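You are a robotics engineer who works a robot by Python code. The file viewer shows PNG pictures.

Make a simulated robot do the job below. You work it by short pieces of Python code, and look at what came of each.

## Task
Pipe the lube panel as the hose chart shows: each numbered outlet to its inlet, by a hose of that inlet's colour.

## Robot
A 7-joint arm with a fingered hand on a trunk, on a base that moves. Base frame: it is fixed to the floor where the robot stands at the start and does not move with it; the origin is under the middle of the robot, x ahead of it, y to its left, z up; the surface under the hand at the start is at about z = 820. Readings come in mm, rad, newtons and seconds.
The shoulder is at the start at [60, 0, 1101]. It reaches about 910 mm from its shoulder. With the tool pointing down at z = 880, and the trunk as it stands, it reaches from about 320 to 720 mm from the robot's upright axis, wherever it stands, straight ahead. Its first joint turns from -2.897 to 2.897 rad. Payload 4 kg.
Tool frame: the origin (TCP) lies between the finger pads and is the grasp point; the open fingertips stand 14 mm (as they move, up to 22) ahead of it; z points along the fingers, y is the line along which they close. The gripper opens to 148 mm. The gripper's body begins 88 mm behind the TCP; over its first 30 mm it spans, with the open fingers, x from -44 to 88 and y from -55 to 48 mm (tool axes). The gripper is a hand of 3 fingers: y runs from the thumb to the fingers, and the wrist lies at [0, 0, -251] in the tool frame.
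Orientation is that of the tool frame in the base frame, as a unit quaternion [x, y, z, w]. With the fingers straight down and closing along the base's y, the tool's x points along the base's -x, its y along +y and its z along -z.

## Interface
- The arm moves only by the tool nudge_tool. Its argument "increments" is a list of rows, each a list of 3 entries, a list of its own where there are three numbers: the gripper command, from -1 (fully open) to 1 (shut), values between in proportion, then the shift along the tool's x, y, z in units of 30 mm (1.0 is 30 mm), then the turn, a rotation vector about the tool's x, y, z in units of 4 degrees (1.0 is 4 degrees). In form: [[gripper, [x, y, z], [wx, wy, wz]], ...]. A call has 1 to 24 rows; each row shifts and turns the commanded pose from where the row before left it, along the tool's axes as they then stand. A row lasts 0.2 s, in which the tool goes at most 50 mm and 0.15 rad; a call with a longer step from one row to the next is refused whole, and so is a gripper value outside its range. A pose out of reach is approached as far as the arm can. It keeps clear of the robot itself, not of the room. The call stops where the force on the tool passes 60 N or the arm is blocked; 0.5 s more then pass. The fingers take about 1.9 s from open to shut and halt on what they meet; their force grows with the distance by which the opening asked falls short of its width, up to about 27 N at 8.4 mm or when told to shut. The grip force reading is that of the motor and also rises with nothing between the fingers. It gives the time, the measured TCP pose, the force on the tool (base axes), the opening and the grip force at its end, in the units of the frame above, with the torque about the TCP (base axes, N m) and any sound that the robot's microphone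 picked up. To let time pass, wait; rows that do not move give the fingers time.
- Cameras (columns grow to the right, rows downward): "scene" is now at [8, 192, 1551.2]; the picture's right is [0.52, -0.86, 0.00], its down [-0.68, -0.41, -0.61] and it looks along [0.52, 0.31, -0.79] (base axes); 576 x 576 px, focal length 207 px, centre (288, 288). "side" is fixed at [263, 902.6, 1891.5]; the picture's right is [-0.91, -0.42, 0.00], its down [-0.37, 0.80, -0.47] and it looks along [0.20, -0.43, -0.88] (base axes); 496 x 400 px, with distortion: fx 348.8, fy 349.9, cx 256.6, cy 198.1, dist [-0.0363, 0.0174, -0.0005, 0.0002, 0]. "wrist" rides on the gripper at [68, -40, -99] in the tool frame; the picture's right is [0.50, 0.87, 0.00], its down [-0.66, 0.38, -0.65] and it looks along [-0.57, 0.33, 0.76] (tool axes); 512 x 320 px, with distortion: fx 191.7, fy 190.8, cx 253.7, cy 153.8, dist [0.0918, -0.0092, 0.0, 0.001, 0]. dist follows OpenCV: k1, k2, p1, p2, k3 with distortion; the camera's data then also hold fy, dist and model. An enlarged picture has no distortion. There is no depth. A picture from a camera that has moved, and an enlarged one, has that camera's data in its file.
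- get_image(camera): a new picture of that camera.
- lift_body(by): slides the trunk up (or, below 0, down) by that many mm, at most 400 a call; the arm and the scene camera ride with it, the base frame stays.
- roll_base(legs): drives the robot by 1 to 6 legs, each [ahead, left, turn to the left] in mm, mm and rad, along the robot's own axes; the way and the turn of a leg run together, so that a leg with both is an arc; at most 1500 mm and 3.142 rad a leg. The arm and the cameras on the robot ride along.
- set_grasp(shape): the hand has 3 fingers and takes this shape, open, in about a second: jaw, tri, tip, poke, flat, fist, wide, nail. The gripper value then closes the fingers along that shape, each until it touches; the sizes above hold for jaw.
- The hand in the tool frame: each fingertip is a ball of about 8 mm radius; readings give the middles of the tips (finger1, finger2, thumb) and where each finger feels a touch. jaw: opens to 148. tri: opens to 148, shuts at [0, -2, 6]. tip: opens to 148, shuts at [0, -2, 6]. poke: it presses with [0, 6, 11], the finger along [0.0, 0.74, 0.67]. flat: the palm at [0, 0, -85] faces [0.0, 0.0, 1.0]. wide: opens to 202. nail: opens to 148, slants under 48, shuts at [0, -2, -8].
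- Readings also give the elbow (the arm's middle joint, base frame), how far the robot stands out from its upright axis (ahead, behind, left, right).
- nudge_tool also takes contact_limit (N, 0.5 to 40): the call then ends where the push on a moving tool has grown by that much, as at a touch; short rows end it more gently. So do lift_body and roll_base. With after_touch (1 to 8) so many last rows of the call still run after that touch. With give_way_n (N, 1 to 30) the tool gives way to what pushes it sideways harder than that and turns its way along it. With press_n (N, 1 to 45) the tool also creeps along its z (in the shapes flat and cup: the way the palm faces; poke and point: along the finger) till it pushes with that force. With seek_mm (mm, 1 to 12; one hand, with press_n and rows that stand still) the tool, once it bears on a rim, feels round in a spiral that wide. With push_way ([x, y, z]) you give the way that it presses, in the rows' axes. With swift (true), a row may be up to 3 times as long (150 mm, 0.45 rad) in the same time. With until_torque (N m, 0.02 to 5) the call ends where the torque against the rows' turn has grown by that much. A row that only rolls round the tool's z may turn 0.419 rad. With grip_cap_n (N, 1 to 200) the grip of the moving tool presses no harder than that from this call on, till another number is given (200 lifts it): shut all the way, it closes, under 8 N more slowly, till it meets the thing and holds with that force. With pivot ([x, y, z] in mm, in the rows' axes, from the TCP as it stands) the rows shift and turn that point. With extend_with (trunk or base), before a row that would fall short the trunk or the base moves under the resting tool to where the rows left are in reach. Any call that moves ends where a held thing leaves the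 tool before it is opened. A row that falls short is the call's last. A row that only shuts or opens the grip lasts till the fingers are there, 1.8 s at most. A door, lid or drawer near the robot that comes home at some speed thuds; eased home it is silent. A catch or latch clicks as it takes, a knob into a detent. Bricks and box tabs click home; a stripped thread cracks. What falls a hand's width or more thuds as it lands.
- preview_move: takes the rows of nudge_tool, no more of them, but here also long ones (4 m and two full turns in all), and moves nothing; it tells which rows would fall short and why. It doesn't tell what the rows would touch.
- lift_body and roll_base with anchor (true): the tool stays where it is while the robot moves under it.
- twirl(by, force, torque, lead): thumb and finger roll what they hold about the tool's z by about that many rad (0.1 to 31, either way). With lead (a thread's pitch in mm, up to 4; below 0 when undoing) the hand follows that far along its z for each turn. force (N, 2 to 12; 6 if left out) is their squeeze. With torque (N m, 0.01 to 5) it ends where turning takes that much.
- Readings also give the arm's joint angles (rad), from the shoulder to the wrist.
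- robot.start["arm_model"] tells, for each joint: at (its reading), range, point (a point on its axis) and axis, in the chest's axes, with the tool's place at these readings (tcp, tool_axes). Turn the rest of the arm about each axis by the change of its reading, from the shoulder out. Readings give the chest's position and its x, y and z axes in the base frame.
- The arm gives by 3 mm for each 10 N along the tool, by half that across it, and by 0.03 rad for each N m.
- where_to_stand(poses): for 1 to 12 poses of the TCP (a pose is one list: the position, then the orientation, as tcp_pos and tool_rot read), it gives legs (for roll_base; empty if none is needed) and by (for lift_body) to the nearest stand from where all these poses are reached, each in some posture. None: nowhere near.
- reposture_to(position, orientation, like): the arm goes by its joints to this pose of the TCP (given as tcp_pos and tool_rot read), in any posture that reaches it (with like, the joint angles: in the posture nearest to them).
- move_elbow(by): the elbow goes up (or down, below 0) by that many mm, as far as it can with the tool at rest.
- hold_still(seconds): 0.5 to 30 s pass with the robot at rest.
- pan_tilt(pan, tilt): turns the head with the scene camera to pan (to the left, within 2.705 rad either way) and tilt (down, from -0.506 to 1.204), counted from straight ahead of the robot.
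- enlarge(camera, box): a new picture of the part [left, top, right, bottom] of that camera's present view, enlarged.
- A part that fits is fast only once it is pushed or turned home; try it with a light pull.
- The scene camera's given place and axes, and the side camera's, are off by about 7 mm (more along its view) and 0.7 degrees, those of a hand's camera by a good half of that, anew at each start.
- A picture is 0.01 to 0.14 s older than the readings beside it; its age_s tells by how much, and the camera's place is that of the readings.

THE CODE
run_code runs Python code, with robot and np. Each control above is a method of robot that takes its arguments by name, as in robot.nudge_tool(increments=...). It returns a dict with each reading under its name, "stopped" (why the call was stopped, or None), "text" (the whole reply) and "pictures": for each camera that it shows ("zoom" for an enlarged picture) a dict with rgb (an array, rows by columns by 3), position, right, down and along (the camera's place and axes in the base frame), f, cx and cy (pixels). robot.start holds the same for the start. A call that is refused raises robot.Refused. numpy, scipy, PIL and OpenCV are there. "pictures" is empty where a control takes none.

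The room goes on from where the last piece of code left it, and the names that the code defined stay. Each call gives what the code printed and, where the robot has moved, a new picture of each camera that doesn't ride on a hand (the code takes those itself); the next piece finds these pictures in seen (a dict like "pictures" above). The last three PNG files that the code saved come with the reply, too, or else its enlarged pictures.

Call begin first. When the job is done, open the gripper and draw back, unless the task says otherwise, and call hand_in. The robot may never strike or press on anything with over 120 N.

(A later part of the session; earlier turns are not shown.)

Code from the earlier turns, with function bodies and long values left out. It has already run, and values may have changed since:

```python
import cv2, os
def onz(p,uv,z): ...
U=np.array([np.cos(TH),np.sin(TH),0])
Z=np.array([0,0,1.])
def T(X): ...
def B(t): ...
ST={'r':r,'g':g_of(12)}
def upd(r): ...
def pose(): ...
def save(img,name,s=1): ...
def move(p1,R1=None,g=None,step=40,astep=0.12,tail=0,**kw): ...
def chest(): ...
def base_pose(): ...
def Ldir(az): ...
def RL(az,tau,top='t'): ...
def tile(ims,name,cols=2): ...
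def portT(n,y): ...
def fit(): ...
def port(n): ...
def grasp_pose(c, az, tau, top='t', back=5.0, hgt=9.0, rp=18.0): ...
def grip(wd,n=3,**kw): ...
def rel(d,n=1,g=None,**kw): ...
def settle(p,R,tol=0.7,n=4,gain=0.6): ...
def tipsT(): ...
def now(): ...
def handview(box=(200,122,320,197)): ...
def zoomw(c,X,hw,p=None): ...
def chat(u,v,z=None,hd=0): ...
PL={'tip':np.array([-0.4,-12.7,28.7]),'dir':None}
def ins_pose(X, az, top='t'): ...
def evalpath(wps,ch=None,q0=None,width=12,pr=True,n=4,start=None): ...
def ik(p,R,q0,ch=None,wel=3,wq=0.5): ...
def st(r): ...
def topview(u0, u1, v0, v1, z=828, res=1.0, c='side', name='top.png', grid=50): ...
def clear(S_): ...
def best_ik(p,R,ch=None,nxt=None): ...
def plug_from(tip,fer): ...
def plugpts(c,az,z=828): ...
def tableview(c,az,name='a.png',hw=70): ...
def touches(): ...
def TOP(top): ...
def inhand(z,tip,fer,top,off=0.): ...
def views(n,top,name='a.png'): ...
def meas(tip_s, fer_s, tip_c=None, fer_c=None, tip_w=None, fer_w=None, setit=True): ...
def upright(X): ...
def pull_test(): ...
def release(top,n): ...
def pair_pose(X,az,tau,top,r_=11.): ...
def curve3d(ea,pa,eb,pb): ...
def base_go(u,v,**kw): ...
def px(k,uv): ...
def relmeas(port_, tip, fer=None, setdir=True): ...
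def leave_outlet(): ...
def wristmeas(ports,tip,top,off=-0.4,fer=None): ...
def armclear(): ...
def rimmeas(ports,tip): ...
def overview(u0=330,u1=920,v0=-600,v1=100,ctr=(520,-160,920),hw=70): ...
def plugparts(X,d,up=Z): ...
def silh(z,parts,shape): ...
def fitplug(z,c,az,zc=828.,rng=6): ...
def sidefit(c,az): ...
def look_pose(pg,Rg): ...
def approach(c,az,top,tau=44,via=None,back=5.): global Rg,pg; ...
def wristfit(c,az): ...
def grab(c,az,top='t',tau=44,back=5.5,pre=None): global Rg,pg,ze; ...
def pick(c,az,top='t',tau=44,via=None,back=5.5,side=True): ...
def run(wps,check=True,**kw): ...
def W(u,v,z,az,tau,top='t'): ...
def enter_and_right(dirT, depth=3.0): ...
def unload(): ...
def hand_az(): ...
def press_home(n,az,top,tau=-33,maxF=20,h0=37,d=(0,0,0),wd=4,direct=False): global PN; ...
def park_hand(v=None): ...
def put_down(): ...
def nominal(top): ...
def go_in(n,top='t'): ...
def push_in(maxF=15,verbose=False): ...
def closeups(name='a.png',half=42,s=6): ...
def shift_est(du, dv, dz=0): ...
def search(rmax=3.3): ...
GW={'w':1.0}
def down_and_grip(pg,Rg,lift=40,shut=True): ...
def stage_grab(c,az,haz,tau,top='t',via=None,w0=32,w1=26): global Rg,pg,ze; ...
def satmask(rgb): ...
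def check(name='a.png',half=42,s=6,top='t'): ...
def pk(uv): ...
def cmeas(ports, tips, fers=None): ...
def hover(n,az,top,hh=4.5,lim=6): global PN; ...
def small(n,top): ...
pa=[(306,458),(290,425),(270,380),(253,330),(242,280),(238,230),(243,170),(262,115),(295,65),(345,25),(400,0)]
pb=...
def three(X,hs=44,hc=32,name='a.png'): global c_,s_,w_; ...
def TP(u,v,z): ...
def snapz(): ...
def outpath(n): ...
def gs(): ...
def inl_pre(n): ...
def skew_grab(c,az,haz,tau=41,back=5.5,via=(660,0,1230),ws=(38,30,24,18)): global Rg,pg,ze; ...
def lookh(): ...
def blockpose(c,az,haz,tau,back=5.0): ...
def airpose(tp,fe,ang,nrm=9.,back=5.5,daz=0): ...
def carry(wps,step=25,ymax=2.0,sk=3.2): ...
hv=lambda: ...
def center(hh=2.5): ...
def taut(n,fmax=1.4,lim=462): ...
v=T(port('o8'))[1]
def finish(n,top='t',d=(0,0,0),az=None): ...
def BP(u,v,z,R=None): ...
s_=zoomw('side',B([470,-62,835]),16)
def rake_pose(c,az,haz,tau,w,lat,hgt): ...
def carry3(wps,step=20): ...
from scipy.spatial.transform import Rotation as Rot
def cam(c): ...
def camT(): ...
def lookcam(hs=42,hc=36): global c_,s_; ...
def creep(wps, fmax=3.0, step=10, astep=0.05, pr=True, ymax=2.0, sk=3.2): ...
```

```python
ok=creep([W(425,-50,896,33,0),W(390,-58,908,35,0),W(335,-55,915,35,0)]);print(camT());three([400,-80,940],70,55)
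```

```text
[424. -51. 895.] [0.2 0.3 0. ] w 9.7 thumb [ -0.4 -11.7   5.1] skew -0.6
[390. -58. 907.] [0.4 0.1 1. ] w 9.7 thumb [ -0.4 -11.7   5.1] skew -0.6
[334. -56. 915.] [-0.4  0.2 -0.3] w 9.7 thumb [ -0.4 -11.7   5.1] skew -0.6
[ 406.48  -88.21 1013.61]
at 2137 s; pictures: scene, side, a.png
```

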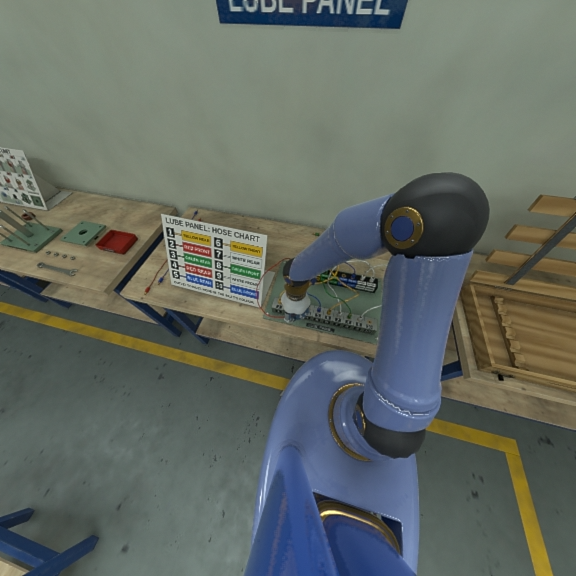

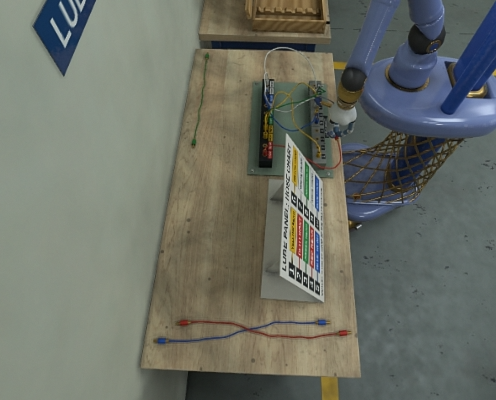

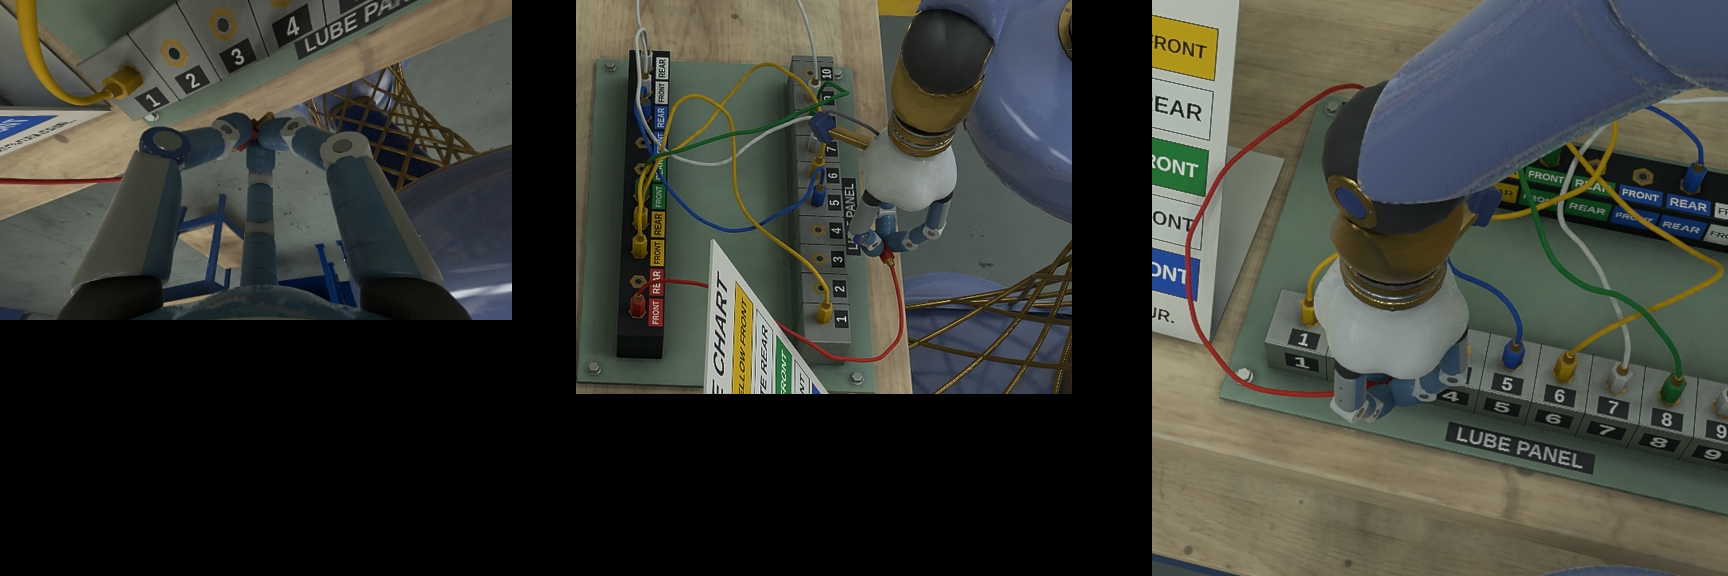

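```python
print(ST['r']['joint angles'],base_pose(),chest()[0],ST['r']['trunk travel left (down, up)'])
```

```text
[-0.291, 0.464, 0.48, 2.253, -0.429, 0.513, -2.651] (array([  10.38, -283.56, 1145.5 ]), np.float64(-0.1229814235776391)) [ 118.1 -258.  1145.5] [-580.0, 10.0]
at 2137 s; pictures: none, as the robot has not moved
```

```python
path=[W(320,-50,1000,10,0),W(350,-30,1130,-30,0),W(450,-10,1220,-90,0),W(590,20,1260,-140,0),W(700,70,1180,-185,0),W(740,130,1020,-205,0),W(735,150,870,-205,0)]
evalpath(path,width=0)
```

```text
[ 320.  -50. 1000.] [-0.74  0.19  0.02  2.22 -0.    0.72 -2.56] m 0.22 e 0.0 {}
[ 350.  -30. 1130.] [-0.76  0.09 -0.02  1.89  0.    1.16 -1.88] m 0.41 e 0.0 {}
[ 450.  -10. 1220.] [-0.65  0.33 -0.03  1.3   0.01  1.51 -0.95] m 0.49 e 0.0 {}
[ 590.   20. 1260.] [-0.54  0.9  -0.05  0.23  0.05  1.95 -0.18] m 0.01 e 32.3 {}
[ 700.   70. 1180.] [-0.53  1.07 -0.15  0.22  0.14  1.67  0.58] m 0.13 e 87.8 {}
[ 740.  130. 1020.] [-0.59  1.3  -0.27  0.22  0.27  1.4   0.96] m 0.19 e 102.2 {}
[735. 150. 870.] [-0.61  1.5  -0.24  0.22  0.25  1.21  0.99] m 0.19 e 100.3 {'a_chart': 19}
at 2137 s; pictures: none, as the robot has not moved
```

```python
def W3(u,v,z,paz,pitch=0):
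    R=RL(paz+90,0);d=Ldir(paz);ax=np.cross(d,Z)
    return B([u,v,z]),Rot.from_rotvec(ax*np.radians(pitch)).as_matrix()@R
p_,R_=W3(0,0,0,65,25);print(T(R_[:,0]),T(R_[:,2]))
pathA=[W3(320,-50,1000,-80,0),W3(350,-40,1130,-120,0),W3(450,-20,1220,-180,0)]
pathB=[W3(580,10,1250,-235,10),W3(690,70,1190,-280,25),W3(735,130,1040,-295,28),W3(735,150,880,-295,25),W3(735,150,835,-295,22)]
q,_,_=evalpath(pathA,width=0)
for bv in(-170,-200):
    ch=chat(58,bv);q1,e=ik(*pathA[-1],q,ch);print(bv,q1,e)
    evalpath(pathB,ch,q1,0,start=pathA[-1])
```

```text
[0.38 0.82 0.42] [ 0.18  0.38 -0.91]
[ 320.  -50. 1000.] [-0.74  0.19  0.02  2.22 -0.    0.72 -2.56] m 0.22 e 0.0 {}
[ 350.  -40. 1130.] [-0.74  0.07 -0.02  1.92  0.    1.15 -1.9 ] m 0.40 e 0.0 {}
[ 450.  -20. 1220.] [-0.63  0.31 -0.03  1.33  0.01  1.51 -0.97] m 0.50 e 0.0 {}
-170 [-0.51  0.01 -0.09  1.71  0.    1.42 -1.15] 0.0006424394479376682
[ 580.   10. 1250.] [-0.29  0.49 -0.01  0.97  0.17  1.73 -0.3 ] m 0.27 e 0.1 {}
[ 690.   70. 1190.] [-0.24  0.71 -0.    0.85  0.4   1.41  0.38] m 0.33 e 0.2 {}
[ 735.  130. 1040.] [-0.33  0.87 -0.    1.03  0.44  0.93  0.55] m 0.74 e 0.2 {}
[735. 150. 880.] [-0.37  1.15 -0.    0.99  0.45  0.73  0.51] m 0.91 e 0.3 {}
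[735. 150. 835.] [-0.39  1.26 -0.    0.89  0.39  0.74  0.57] m 0.80 e 0.5 {'h_table': -2, 'a_chart': 45}
-200 [-0.56  0.05 -0.06  1.67  0.    1.43 -1.08] 0.001273782480155159
[ 580.   10. 1250.] [-0.35  0.53 -0.01  0.91  0.17  1.75 -0.24] m 0.26 e 0.1 {}
[ 690.   70. 1190.] [-0.29  0.75 -0.    0.78  0.39  1.42  0.44] m 0.32 e 0.2 {}
[ 735.  130. 1040.] [-0.38  0.92 -0.    0.95  0.41  0.95  0.62] m 0.73 e 0.2 {}
[735. 150. 880.] [-0.42  1.19 -0.    0.89  0.42  0.76  0.59] m 0.86 e 0.4 {}
[735. 150. 835.] [-0.43  1.32 -0.    0.77  0.35  0.79  0.65] m 0.73 e 0.6 {'h_table': -2, 'a_chart': 46}
at 2137 s; pictures: none, as the robot has not moved
```

```python
ok=creep(pathA,step=22,astep=.1)
if ok:
    base_go(58,-180,anchor=True);print(gs(),T(ST['r']['ft_force']))
three([520,0,1060],110,100)
```

```text
[ 319.  -51. 1000.] [ 0.4  0.3 -0.7] w 9.6 thumb [ -0.4 -11.7   5.1] skew -0.6
[ 349.  -40. 1131.] [-0.1 -0.5 -0.6] w 9.6 thumb [ -0.4 -11.7   5.1] skew -0.6
[ 451.  -20. 1220.] [ 0.  -0.2  0.4] w 9.5 thumb [ -0.4 -11.7   5.1] skew -0.6
base (array([  57.58, -180.58, 1143.9 ]), np.float64(-0.07186810312947248)) None [124.9, -142.5, 0.386]
w 9.5 thumb [ -0.4 -11.7   5.1] skew -0.8 [0.55 0.53 0.7 ]
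at 2151 s; pictures: scene, side, a.png
```

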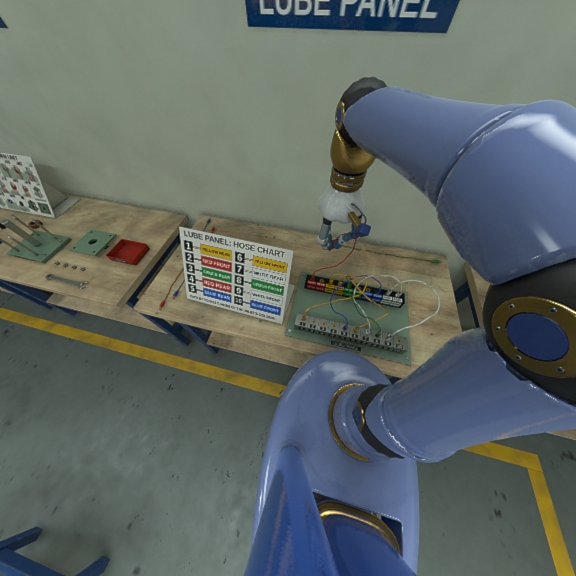

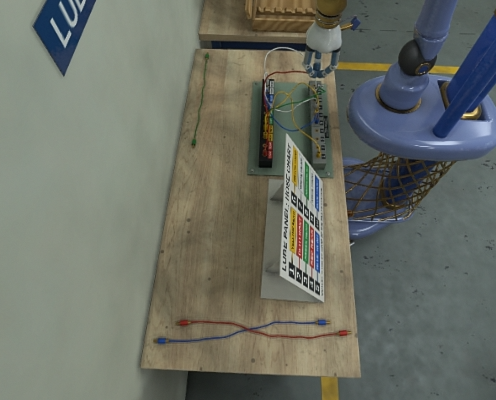

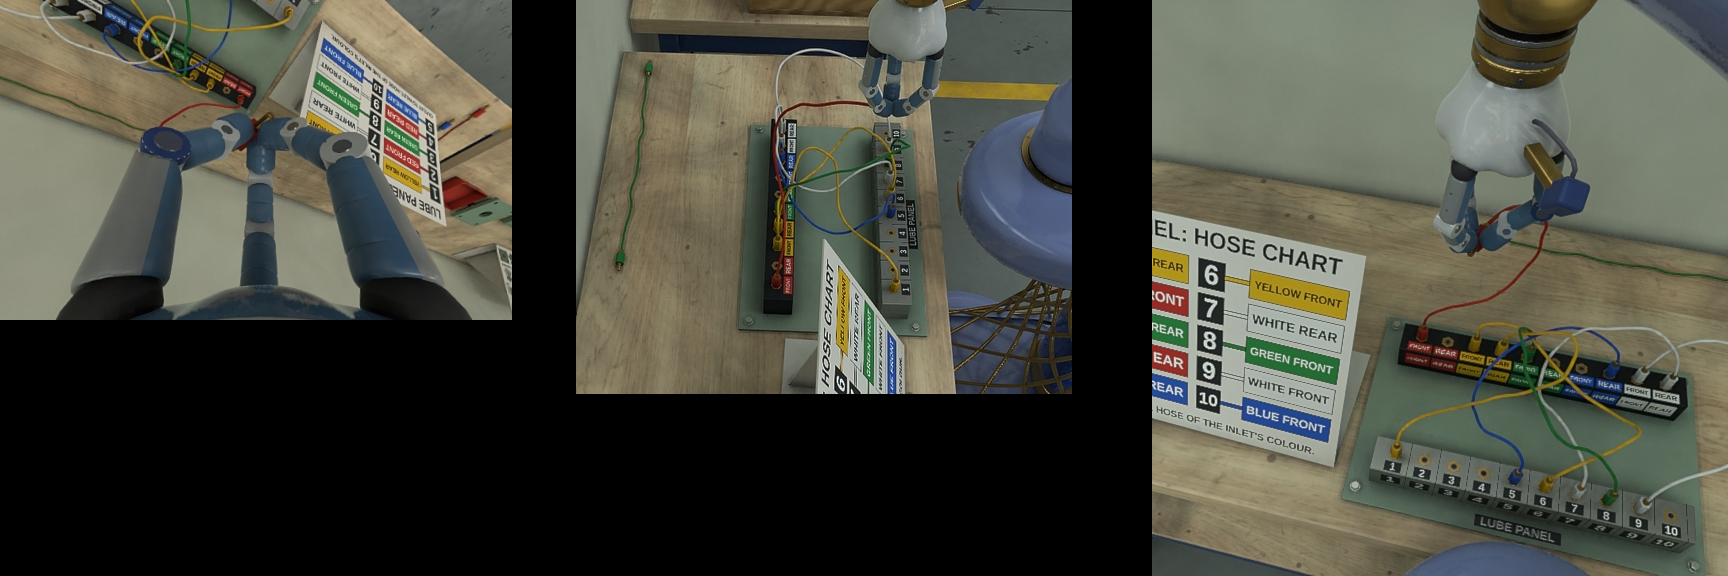

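```python
ok=creep(pathB[:3]+[W3(738,150,920,-295,25)],step=22,astep=.1)
print(armclear());three([690,80,900],70,60)
```

```text
[ 580.   11. 1249.] [-0.1  0.7  0.2] w 9.4 thumb [ -0.3 -10.2   4.8] skew -0.8
[ 690.   69. 1195.] [ 0.   0.3 -0.3] w 9.4 thumb [ -0.3 -10.2   4.8] skew -0.8
STOP stopped in row 2: the held thing left the tool; the commanded pose is now the measured one
HALT [ 736.  130. 1043.] [ 0.3 -0.4 -0.5] w 0.0 thumb [-0.1 -7.4  6.2] skew -0.2 stopped in row 2: the held thing left the tool; the commanded pose is now the measured one
{'plugs': 99}
at 2165 s; pictures: scene, side, a.png
```

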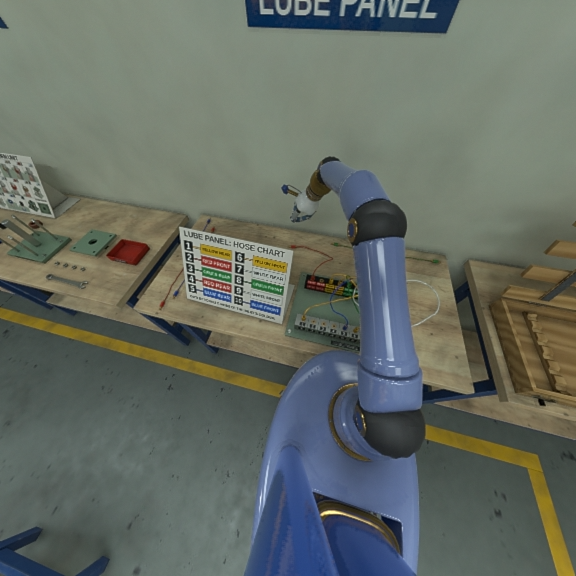

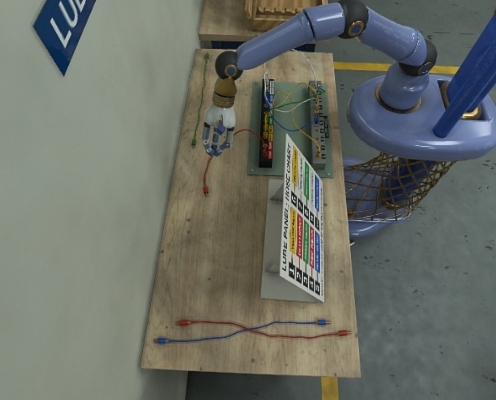

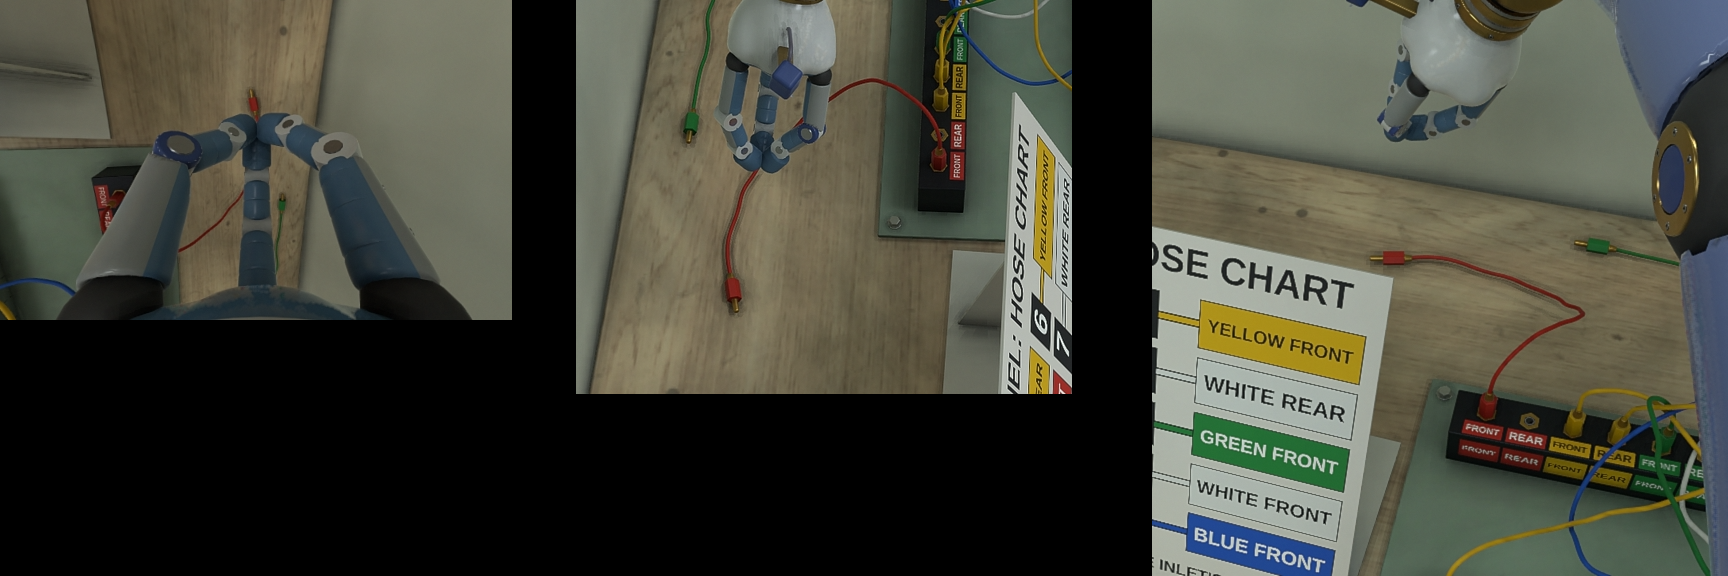

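```python
print(ST['r'].get('heard'))
X_=T(onz(s_,(734,295-0) if False else (734-576,295),828));print(X_)
c,az=sidefit(X_[:2],97)
im,_=topview(560,920,-120,300,res=1.5,name='a.png')
for bv in(-130,-180):
  for bu in (58,):
    ch=chat(bu,bv);pg,Rg=grasp_pose(c,az,46,'t',back=5.5,hgt=8.5);ph=B([640,30,1220]);qg=best_ik(ph,Rg,ch);print(bv,qg)
    if qg is not None: evalpath([(pg+Z*130,Rg),(pg,Rg)],ch,qg,24,start=(ph,Rg))
```

```text
thud
[783.35 153.15 828.  ]
side fit [785.08 147.82] 104.4 q 0.77
-130 [0.05 0.69 0.05 0.96 0.74 1.7  1.33]
[786. 144. 970.] [-0.14  1.46 -0.01  0.23  0.81  1.48  1.41] m 0.20 e 42.7 {}
[786. 144. 840.] [-0.14  1.64 -0.02  0.23  0.83  1.33  1.28] m 0.19 e 51.9 {'h_table': 0}
-180 [-0.04  0.69  0.05  0.95  0.76  1.64  1.4 ]
[786. 144. 970.] [-0.21  1.46 -0.01  0.23  0.83  1.42  1.45] m 0.19 e 49.3 {}
[786. 144. 840.] [-0.21  1.64 -0.02  0.23  0.85  1.27  1.32] m 0.19 e 58.6 {'h_table': 0}
at 2165 s; pictures: a.png
```

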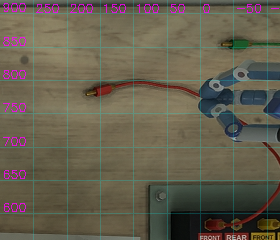

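```python
for bv,haz in((-130,76),(-160,76),(-130,80),(-100,80)):
    ch=chat(58,bv);pg,Rg=grasp_pose(c,haz,46,'t',back=3,hgt=8.5);ph=B([640,30,1220]);qg=best_ik(ph,Rg,ch);print(bv,haz,qg)
    if qg is not None: evalpath([(pg+Z*130,Rg),(pg,Rg)],ch,qg,33,start=(ph,Rg))
print(ST['r']['trunk travel left (down, up)'],GW)
```

```text
-130 76 [0.05 0.37 0.03 1.47 0.83 1.23 1.52]
[785. 147. 970.] [-0.16  1.15 -0.    0.85  0.92  0.99  1.5 ] m 0.82 e 0.4 {}
[785. 147. 840.] [-0.16  1.43 -0.    0.71  0.99  0.91  1.37] m 0.63 e 0.8 {'h_table': -2}
-160 76 [-0.01  0.37  0.03  1.47  0.83  1.18  1.57]
[785. 147. 970.] [-0.21  1.18 -0.    0.8   0.9   0.97  1.56] m 0.76 e 0.5 {}
[785. 147. 840.] [-0.21  1.46 -0.    0.64  0.97  0.9   1.44] m 0.60 e 0.9 {'h_table': -2}
-130 80 [0.05 0.41 0.03 1.41 0.82 1.29 1.49]
[785. 147. 970.] [-0.16  1.21 -0.    0.73  0.88  1.08  1.51] m 0.70 e 0.6 {}
[785. 147. 840.] [-0.16  1.5  -0.    0.55  0.93  1.01  1.41] m 0.52 e 1.2 {'h_table': -2}
-100 80 [0.12 0.42 0.03 1.4  0.82 1.34 1.45]
[785. 147. 970.] [-0.11  1.19 -0.    0.77  0.89  1.1   1.46] m 0.74 e 0.5 {}
[785. 147. 840.] [-0.11  1.47  0.    0.61  0.94  1.03  1.35] m 0.58 e 1.0 {'h_table': -2}
[-580.0, 10.0] {'w': None}
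at 2165 s; pictures: none, as the robot has not moved
```

```python
grip(30,1,grip_cap_n=15)
run([W3(680,60,1200,-280,25)])
stage_grab(c,az,78,46,'t',via=(640,30,1220),w0=38,w1=31);print(gs(),armclear())
```

```text
t 2167.7 T [ 679.14   59.43 1199.3 ] F(T) [ 0.15  0.37 -0.4 ] w 29.9 ff 0.2 stop None q [-0.202, 0.665, 0.099, 0.895, 0.333, 1.398, 0.424]
side fit [784.94 147.67] 103.9 q 0.77
[785. 150. 970.] [-0.24  1.25 -0.    0.66  0.87  1.02  1.62] m 0.63 e 0.7 {}
[785. 150. 840.] [-0.24  1.55 -0.    0.45  0.92  0.96  1.54] m 0.41 e 1.8 {'h_table': -1}
(array([-0.4, -1.6, -0.2]), np.float64(0.5))
down [ 1.27 -0.76  1.06] [-0.39 -0.16  2.4 ] tips z [829.19 828.45 854.34]
held: w 6.3 ff 14.6 [[11.2, 4.6, 4.6], [-10.0, 5.4, 4.3], [0.1, -1.3, 3.7]] [[6.1, 6.4, 10.2], [-6.7, 5.5, 8.6], [-0.1, 2.4, 4.6]] None
w 6.3 thumb [ 0.1 -1.3  3.7] skew -0.8 {'plugs': 99}
at 2189 s; pictures: scene, side, a.png
```

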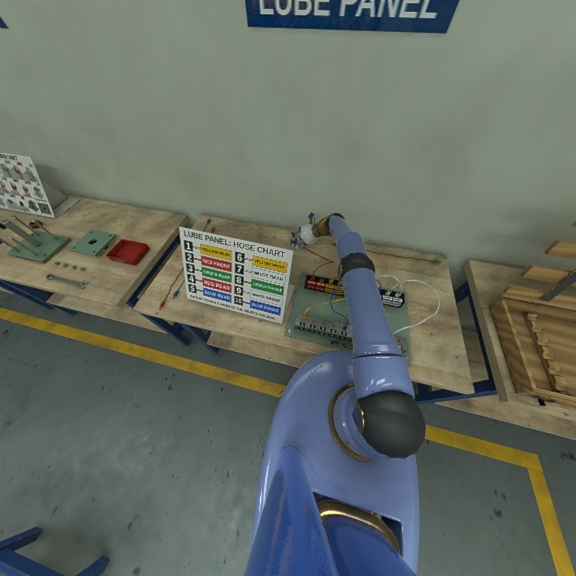

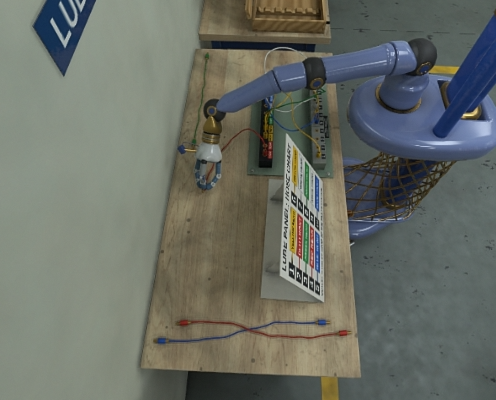

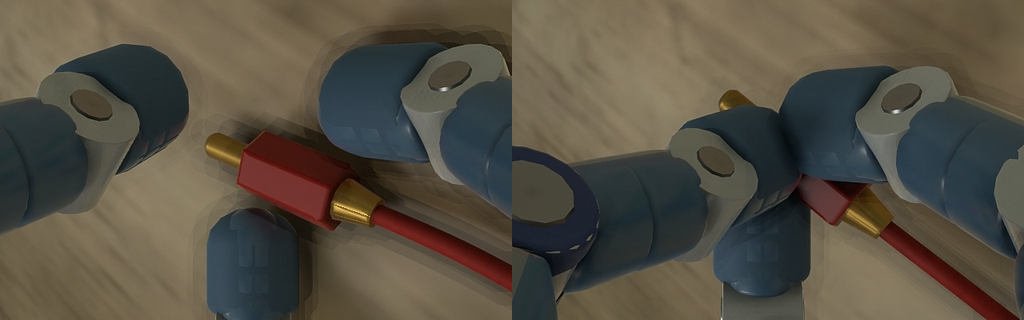

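```python
ze=hv();s_=zoomw('side',pose()[0],20);tile([cv2.resize(ze['rgb'],None,fx=1,fy=1),s_['rgb']],'a.png');print(gs())
```

```text
w 6.3 thumb [ 0.1 -1.3  3.7] skew -0.8
at 2189 s; pictures: a.png
```

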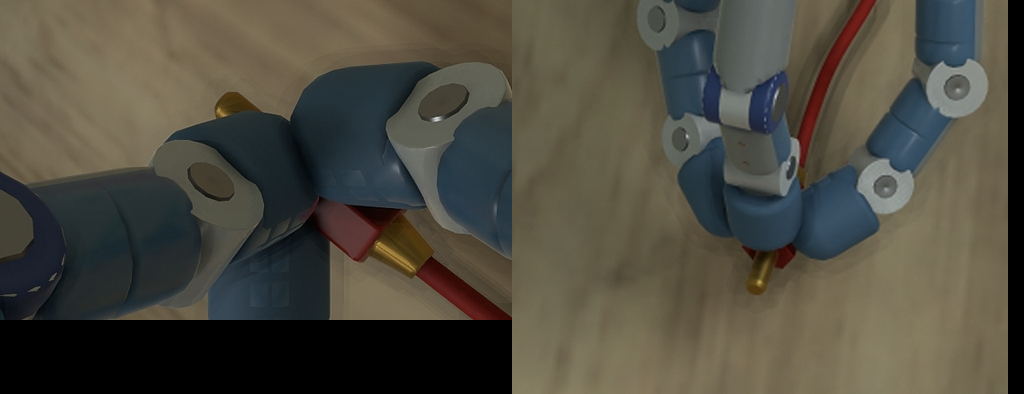

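```python
p,R=pose();Rn=RL(72,46);pn=B([755,165,T(p)[2]-8])
creep([(pn,Rn)],step=10)
put_down();now()
c,az=sidefit([755,165],74)
c2,az2,qual,im=wristfit(c,az);save(im,'a.png')
```

```text
[756. 166. 855.] [0.9 0.1 0.4] w 6.3 thumb [ 0.1 -1.3  3.7] skew -0.8
put [-0.22  0.52  1.4 ] True [835.21 836.17 840.05]
side fit [760.05 163.02] 94.7 q 0.67
code67:20: RuntimeWarning: invalid value encountered in scalar divide
  m=silh(z,plugparts(B([s_.x[0],s_.x[1],zc]),Ldir(s_.x[2])),M.shape);qual=-s_.fun/(m.sum()/255)
wrist fit [667.05 230.52] 268.7 q nan shift [-93.   67.5]
at 2196 s; pictures: scene, side, a.png
```

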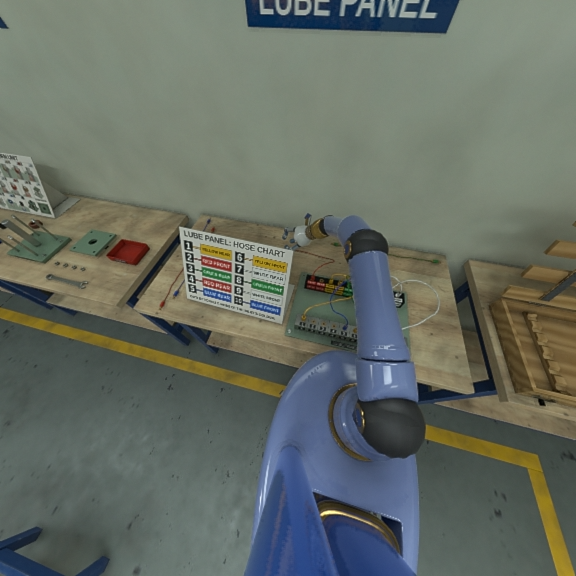

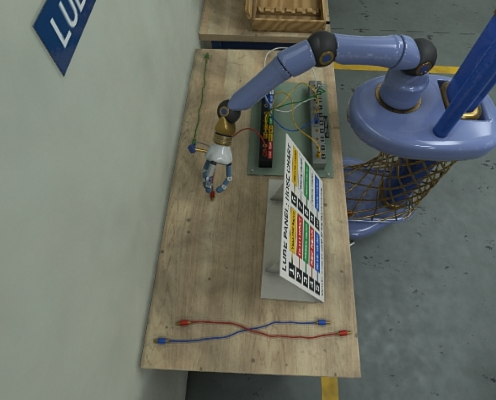

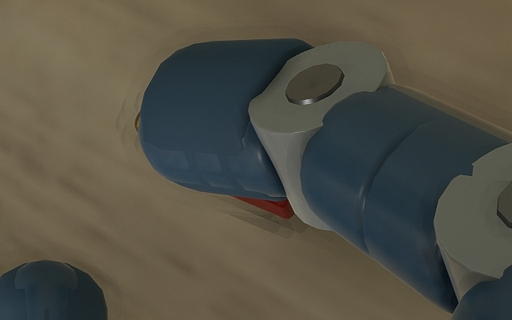

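```python
def pick2(c,az,haz,tau=46,back=5.5,w0=34,w1=27):
    global pg,Rg,ze
    pg,Rg=grasp_pose(c,haz,tau,'t',back=back,hgt=8.5)
    q,m,e=evalpath([(pg+Z*40,Rg),(pg,Rg)],width=w1)
    if e>2.5: raise RuntimeError('not reachable')
    grip(40,1);move(look_pose(pg,Rg),Rg,step=15,astep=.06);now()
    c2,az2,qual,im=wristfit(c,az)
    if not qual>.6 or np.linalg.norm(c2-c)>6 or abs(az2-az)>10: save(im,'a.png');print('CHECK');return
    pg,Rg=grasp_pose(c2,haz,tau,'t',back=back,hgt=8.5)
    move(pg+Z*25,Rg,step=12,astep=.05);grip(w0,2);move(pg+Z*12,Rg,step=8);print(settle(pg+Z*9,Rg,tol=.8))
    rel(-Z*5,3,contact_limit=3);grip(w1,2);r=rel(-Z*8,6,contact_limit=2.5)
    print('down',T(pose()[0]-pg),T(r['ft_force']),'tips z',tipsT()[:,2]);za=handview((182,90,332,184))
    grip(20,2);rel(-Z*3,3,contact_limit=2.5)
    grip(None,3);grip(None,2);rel(Z*8,3);rel(Z*27,3);r=grip(None,3)
    print('held',gs(),r['finger_force'],r['stopped']);ze=hv();tile([im,za,ze],'a.png',3)
pick2(c,az,80,back=6)
```

```text
[759. 159. 880.] [-0.26  1.33  0.    0.79  0.98  0.9   1.42] m 0.73 e 0.6 {}
[759. 159. 840.] [-0.26  1.43 -0.    0.71  1.    0.89  1.39] m 0.63 e 0.8 {'h_table': -1}
wrist fit [758.94 163.68] 96.6 q 0.79 shift [-1.11  0.66]
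(array([ 1.1, -0.1,  1. ]), np.float64(0.4))
down [0.64 1.05 0.06] [-0.11  0.26  2.  ] tips z [828.71 828.86 851.92]
held w 6.0 thumb [ 0.2 -2.9  2.8] skew 0.5 14.5 None
at 2213 s; pictures: scene, side, a.png
```

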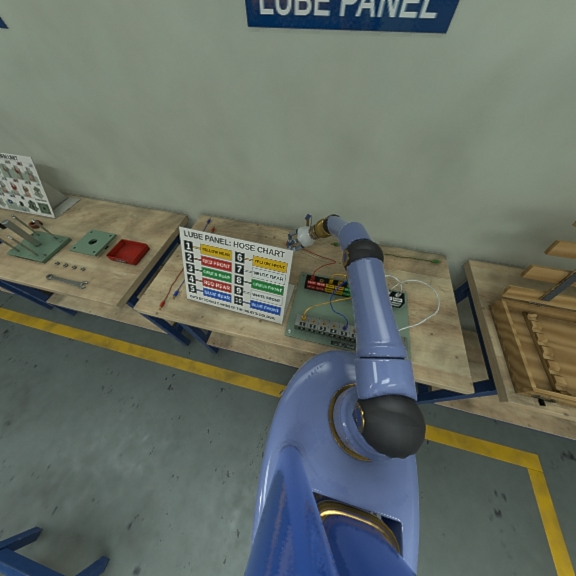

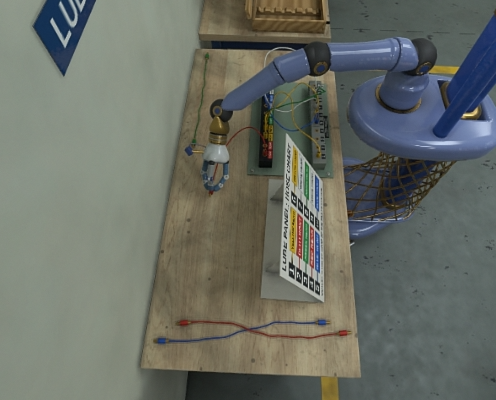

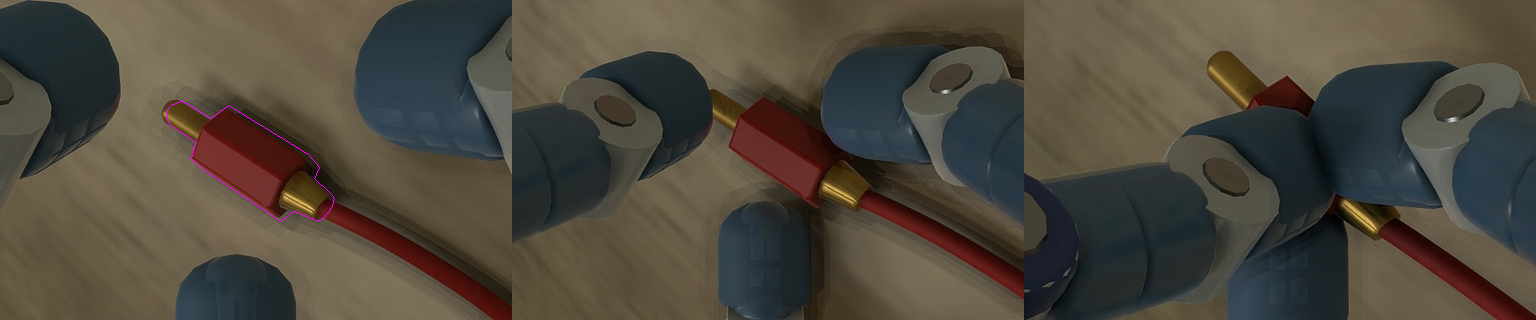

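```python
PL['tip'],PL['dir']=inhand(ze,(194,61),(368,224),'t',off=0.2)
v=portT('o2')[1] if True else 0;print(portT('o2'))
pa=[W(755,160,960,78,46),W(745,145,1100,78,46),W(670,100,1215,88,46),W(545,55,1255,120,40),W(410,5,1220,155,28)]
q,_,_=evalpath(pa,width=0)
ch=chat(20,-330);q1,e=ik(*pa[-1],q,ch);print(q1,e)
pb=[W(300,-20,1135,178,22)]
q,_,_=evalpath(pb,ch,q1,0,start=pa[-1])
ch=chat(-10,v-385);q1,e=ik(*pb[-1],q,ch);print(q1,e)
pc=[W(258,v,1060,186,16),W(295,v,1005,184,-12),W(345,v,955,180,-38),ins_pose(port('o2')+Z*28-U*14,180,'t'),ins_pose(port('o2')-Z*10,180,'t')]
q,_,_=evalpath(pc,ch,q1,0,start=pb[-1])
```

```text
tip [  0.2  -16.13  26.03] len 40.1 angle 35.1
Traceback (most recent call last):
  File "code249", line 2, in <module>
    v=portT('o2')[1] if True else 0;print(portT('o2'))
      ~~~~~^^^^^^
TypeError: portT() missing 1 required positional argument: 'y'
at 2213 s; pictures: none, as the robot has not moved
```

```python
v=T(port('o2'))[1];print(T(port('o2')))
pa=[W(755,160,960,78,46),W(745,145,1100,78,46),W(670,100,1215,88,46),W(545,55,1255,120,40),W(410,5,1220,155,28)]
q,_,_=evalpath(pa,width=0)
ch=chat(20,-330);q1,e=ik(*pa[-1],q,ch);print(q1,e)
pb=[W(300,-20,1135,178,22)]
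q,_,_=evalpath(pb,ch,q1,0,start=pa[-1])
ch=chat(-10,v-385);q1,e=ik(*pb[-1],q,ch);print(q1,e)
pc=[W(258,v,1060,186,16),W(295,v,1005,184,-12),W(345,v,955,180,-38),ins_pose(port('o2')+Z*28-U*14,180,'t'),ins_pose(port('o2')-Z*10,180,'t')]
q,_,_=evalpath(pc,ch,q1,0,start=pb[-1])
```

```text
[393.04 -22.52 871.2 ]
[755. 160. 960.] [-0.27  1.13  0.    0.94  0.95  0.9   1.49] m 0.79 e 0.5 {}
[ 745.  145. 1100.] [-0.25  0.9  -0.    0.94  0.84  1.06  1.69] m 0.90 e 0.3 {}
[ 670.  100. 1215.] [-0.19  0.64  0.    1.06  0.81  1.32  1.63] m 0.68 e 0.2 {}
[ 545.   55. 1255.] [-0.19  0.5   0.    1.12  0.66  1.75  1.28] m 0.26 e 0.1 {}
[ 410.    5. 1220.] [-0.31  0.18  0.02  1.59  0.33  1.73  0.76] m 0.24 e 0.0 {}
[-0.57  0.51  0.02  1.11  0.41  1.77  1.05] 0.061891452813658335
[ 300.  -20. 1135.] [-0.76  0.28  0.01  1.69  0.27  1.45  0.74] m 0.32 e 0.0 {}
[-0.84  0.5   0.    1.35  0.29  1.54  0.83] 0.051601182625271275
[ 258.  -23. 1060.] [-0.96  0.46  0.    1.64  0.22  1.24  0.76] m 0.54 e 0.0 {}
[ 295.  -23. 1005.] [-1.12  0.4  -0.02  1.91 -0.26  0.74  1.21] m 0.65 e 0.0 {}
[345. -23. 955.] [-1.23  0.56 -0.01  2.03 -1.19  0.67  2.24] m 0.53 e 0.1 {}
[367. -23. 927.] [-1.29  0.76 -0.    2.04 -1.6   0.9   2.72] m 0.28 e 0.1 {}
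[381. -23. 889.] [-1.25  0.87  0.    1.99 -1.68  0.9   2.8 ] m 0.20 e 0.1 {'h_oblock': -1, 'h_plugs': 8}
at 2213 s; pictures: none, as the robot has not moved
```

```python
ok=creep(pa,step=22,astep=.1)
if ok:
    base_go(20,-330,anchor=True);print(gs());ok=creep(pb,step=22,astep=.1)
ze=hv();s_=zoomw('side',B([450,0,1050]),100);c_=zoomw('scene',B([450,0,1000]),100);tile([ze,s_,c_],'a.png',3)
```

```text
[755. 161. 960.] [-0.4 -0.6  0.3] w 6.0 thumb [ 0.2 -2.9  2.8] skew 0.5
[ 745.  144. 1101.] [0.4 0.4 0.1] w 6.0 thumb [ 0.2 -2.9  2.8] skew 0.5
[ 668.  100. 1215.] [-0.5 -0.1  0.1] w 6.0 thumb [ 0.2 -2.9  2.8] skew 0.5
[ 544.   54. 1257.] [-0.5  0.6  0.1] w 6.0 thumb [-0.7 -2.1  3. ] skew 0.5
[ 411.    7. 1221.] [ 0.1 -0.2 -1. ] w 5.8 thumb [-0.7 -2.1  3. ] skew 0.5
base (array([  32.53, -181.46, 1144.8 ]), np.float64(0.03127965446743907)) None [98.5, -153.5, 0.39]
base (array([  20.38, -330.24, 1145.3 ]), np.float64(0.03347529118121382)) None [145.3, -299.4, 0.388]
w 5.8 thumb [-0.7 -2.1  3. ] skew 0.5
[ 300.  -19. 1137.] [ 0.2 -0.3 -0.4] w 5.8 thumb [-0.7 -2.1  3. ] skew 0.5
at 2238 s; pictures: scene, side, a.png
```

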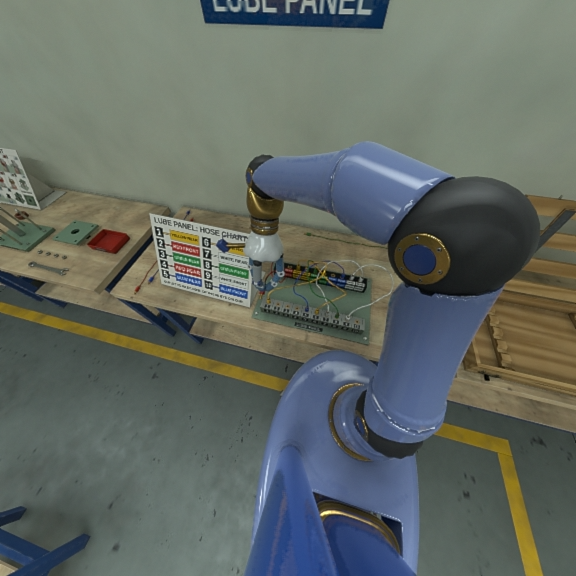

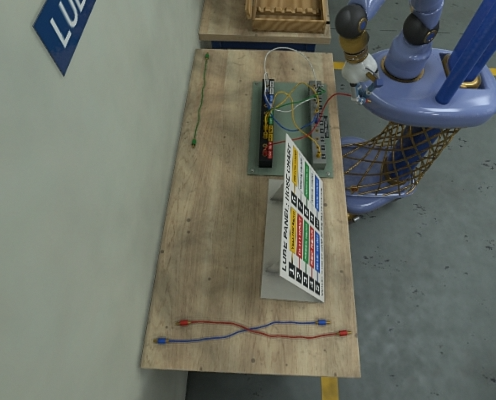

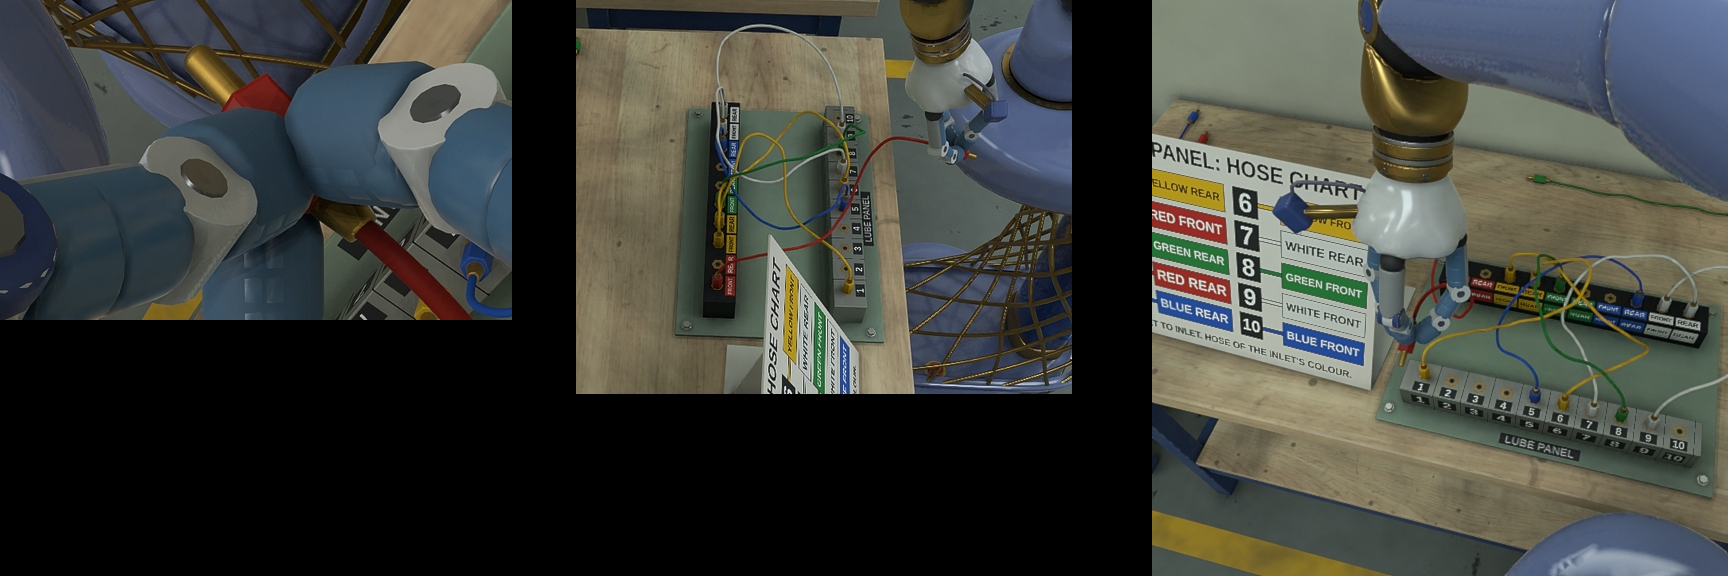

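```python
PL['tip'],PL['dir']=inhand(ze,(199,57),(368,228),'t',off=0.2)
base_go(-10,v-385,anchor=True);upd(robot.pan_tilt(pan=0.5,tilt=0.95));print(gs())
pc=[W(258,v,1060,186,16),W(295,v,1005,184,-12),W(345,v,955,180,-38),ins_pose(port('o2')+Z*28-U*14,178,'t')]
ok=creep(pc,step=15,astep=.08)
ze=hv();s_=zoomw('side',B([420,-20,940]),50);c_=zoomw('scene',B([420,-20,940]),50);tile([ze,s_,c_],'a.png',3)
```

```text
tip [  0.2  -15.32  28.16] len 41.3 angle 39.4
base (array([ -10.38, -404.74, 1145.3 ]), np.float64(0.03876756586880718)) None [141.0, -381.0, 0.396]
w 5.8 thumb [-0.7 -2.1  3. ] skew 0.5
[ 256.  -22. 1058.] [-0.2 -0.3  0.3] w 5.8 thumb [-0.7 -2.1  3. ] skew 0.5
[ 294.  -23. 1005.] [1.2 0.2 0.4] w 5.8 thumb [-0.7 -2.1  3. ] skew 0.5
[345. -23. 955.] [0.1 1.2 0.6] w 5.7 thumb [-0.7 -2.1  3. ] skew 1.8
[367. -23. 929.] [ 0.  -0.7  0.3] w 5.7 thumb [-0.7 -2.1  3. ] skew 1.8
at 2252 s; pictures: scene, side, a.png
```

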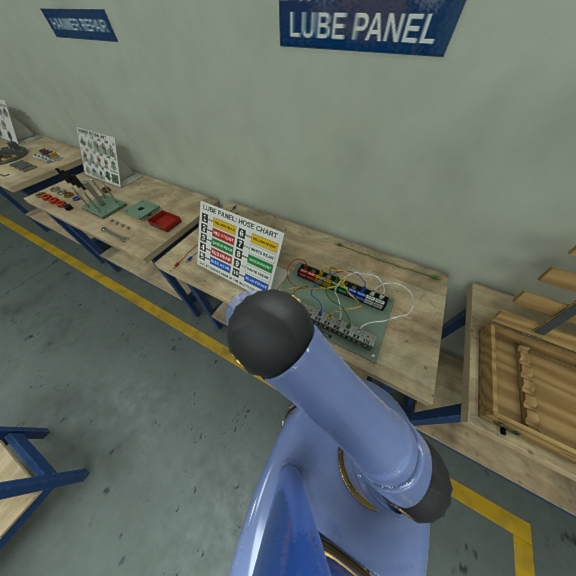

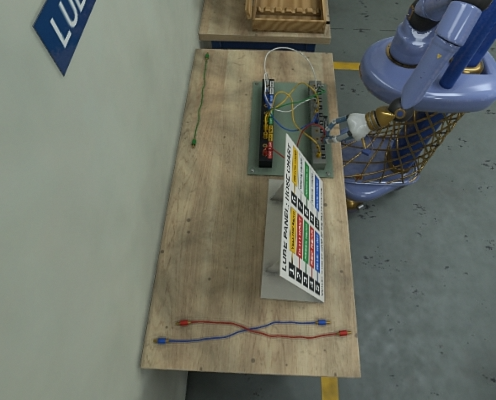

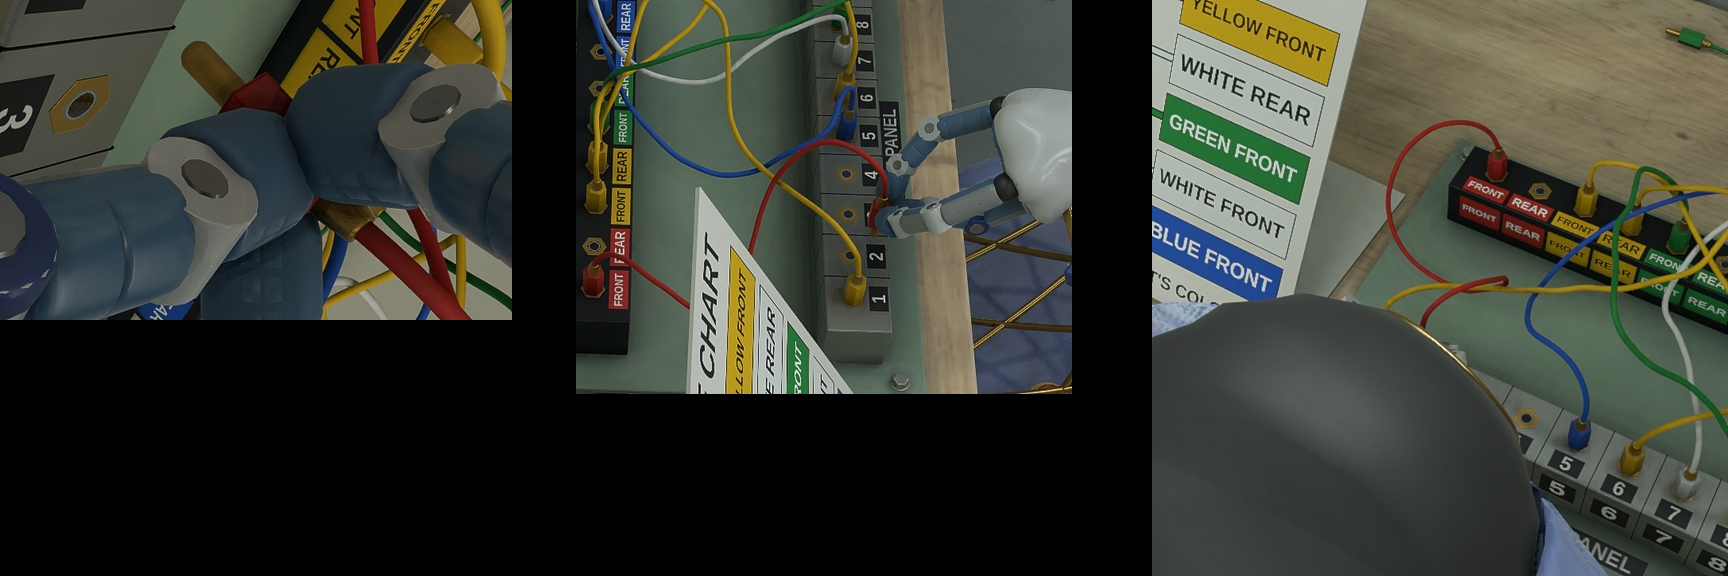

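```python
PL['tip'],PL['dir']=inhand(ze,(196,54),(367,225),'t',off=0.2)
hover('o2',178,'t');print(gs())
```

```text
tip [  0.2  -15.93  28.65] len 41.6 angle 38.8
t 2255.8 T [380.99 -22.51 905.8 ] F(T) [-0.15  0.17  0.1 ] w 5.7 ff 14.9 stop None q [-1.513, 0.831, -0.328, 1.99, -1.419, 0.635, 2.655]
tip est [ 0.29 -0.13  4.04] F [0.03 0.85 0.1 ]
  tips [[10.0, 4.4, 5.7], [-10.8, 2.6, 5.1], [-0.7, -2.1, 3.0]] touch [[5.8, 4.8, 9.9], [-6.3, 4.3, 10.0], [-0.6, 0.8, 6.0]] []
w 5.7 thumb [-0.7 -2.1  3. ] skew 1.8
at 2256 s; pictures: scene, side, a.png
```

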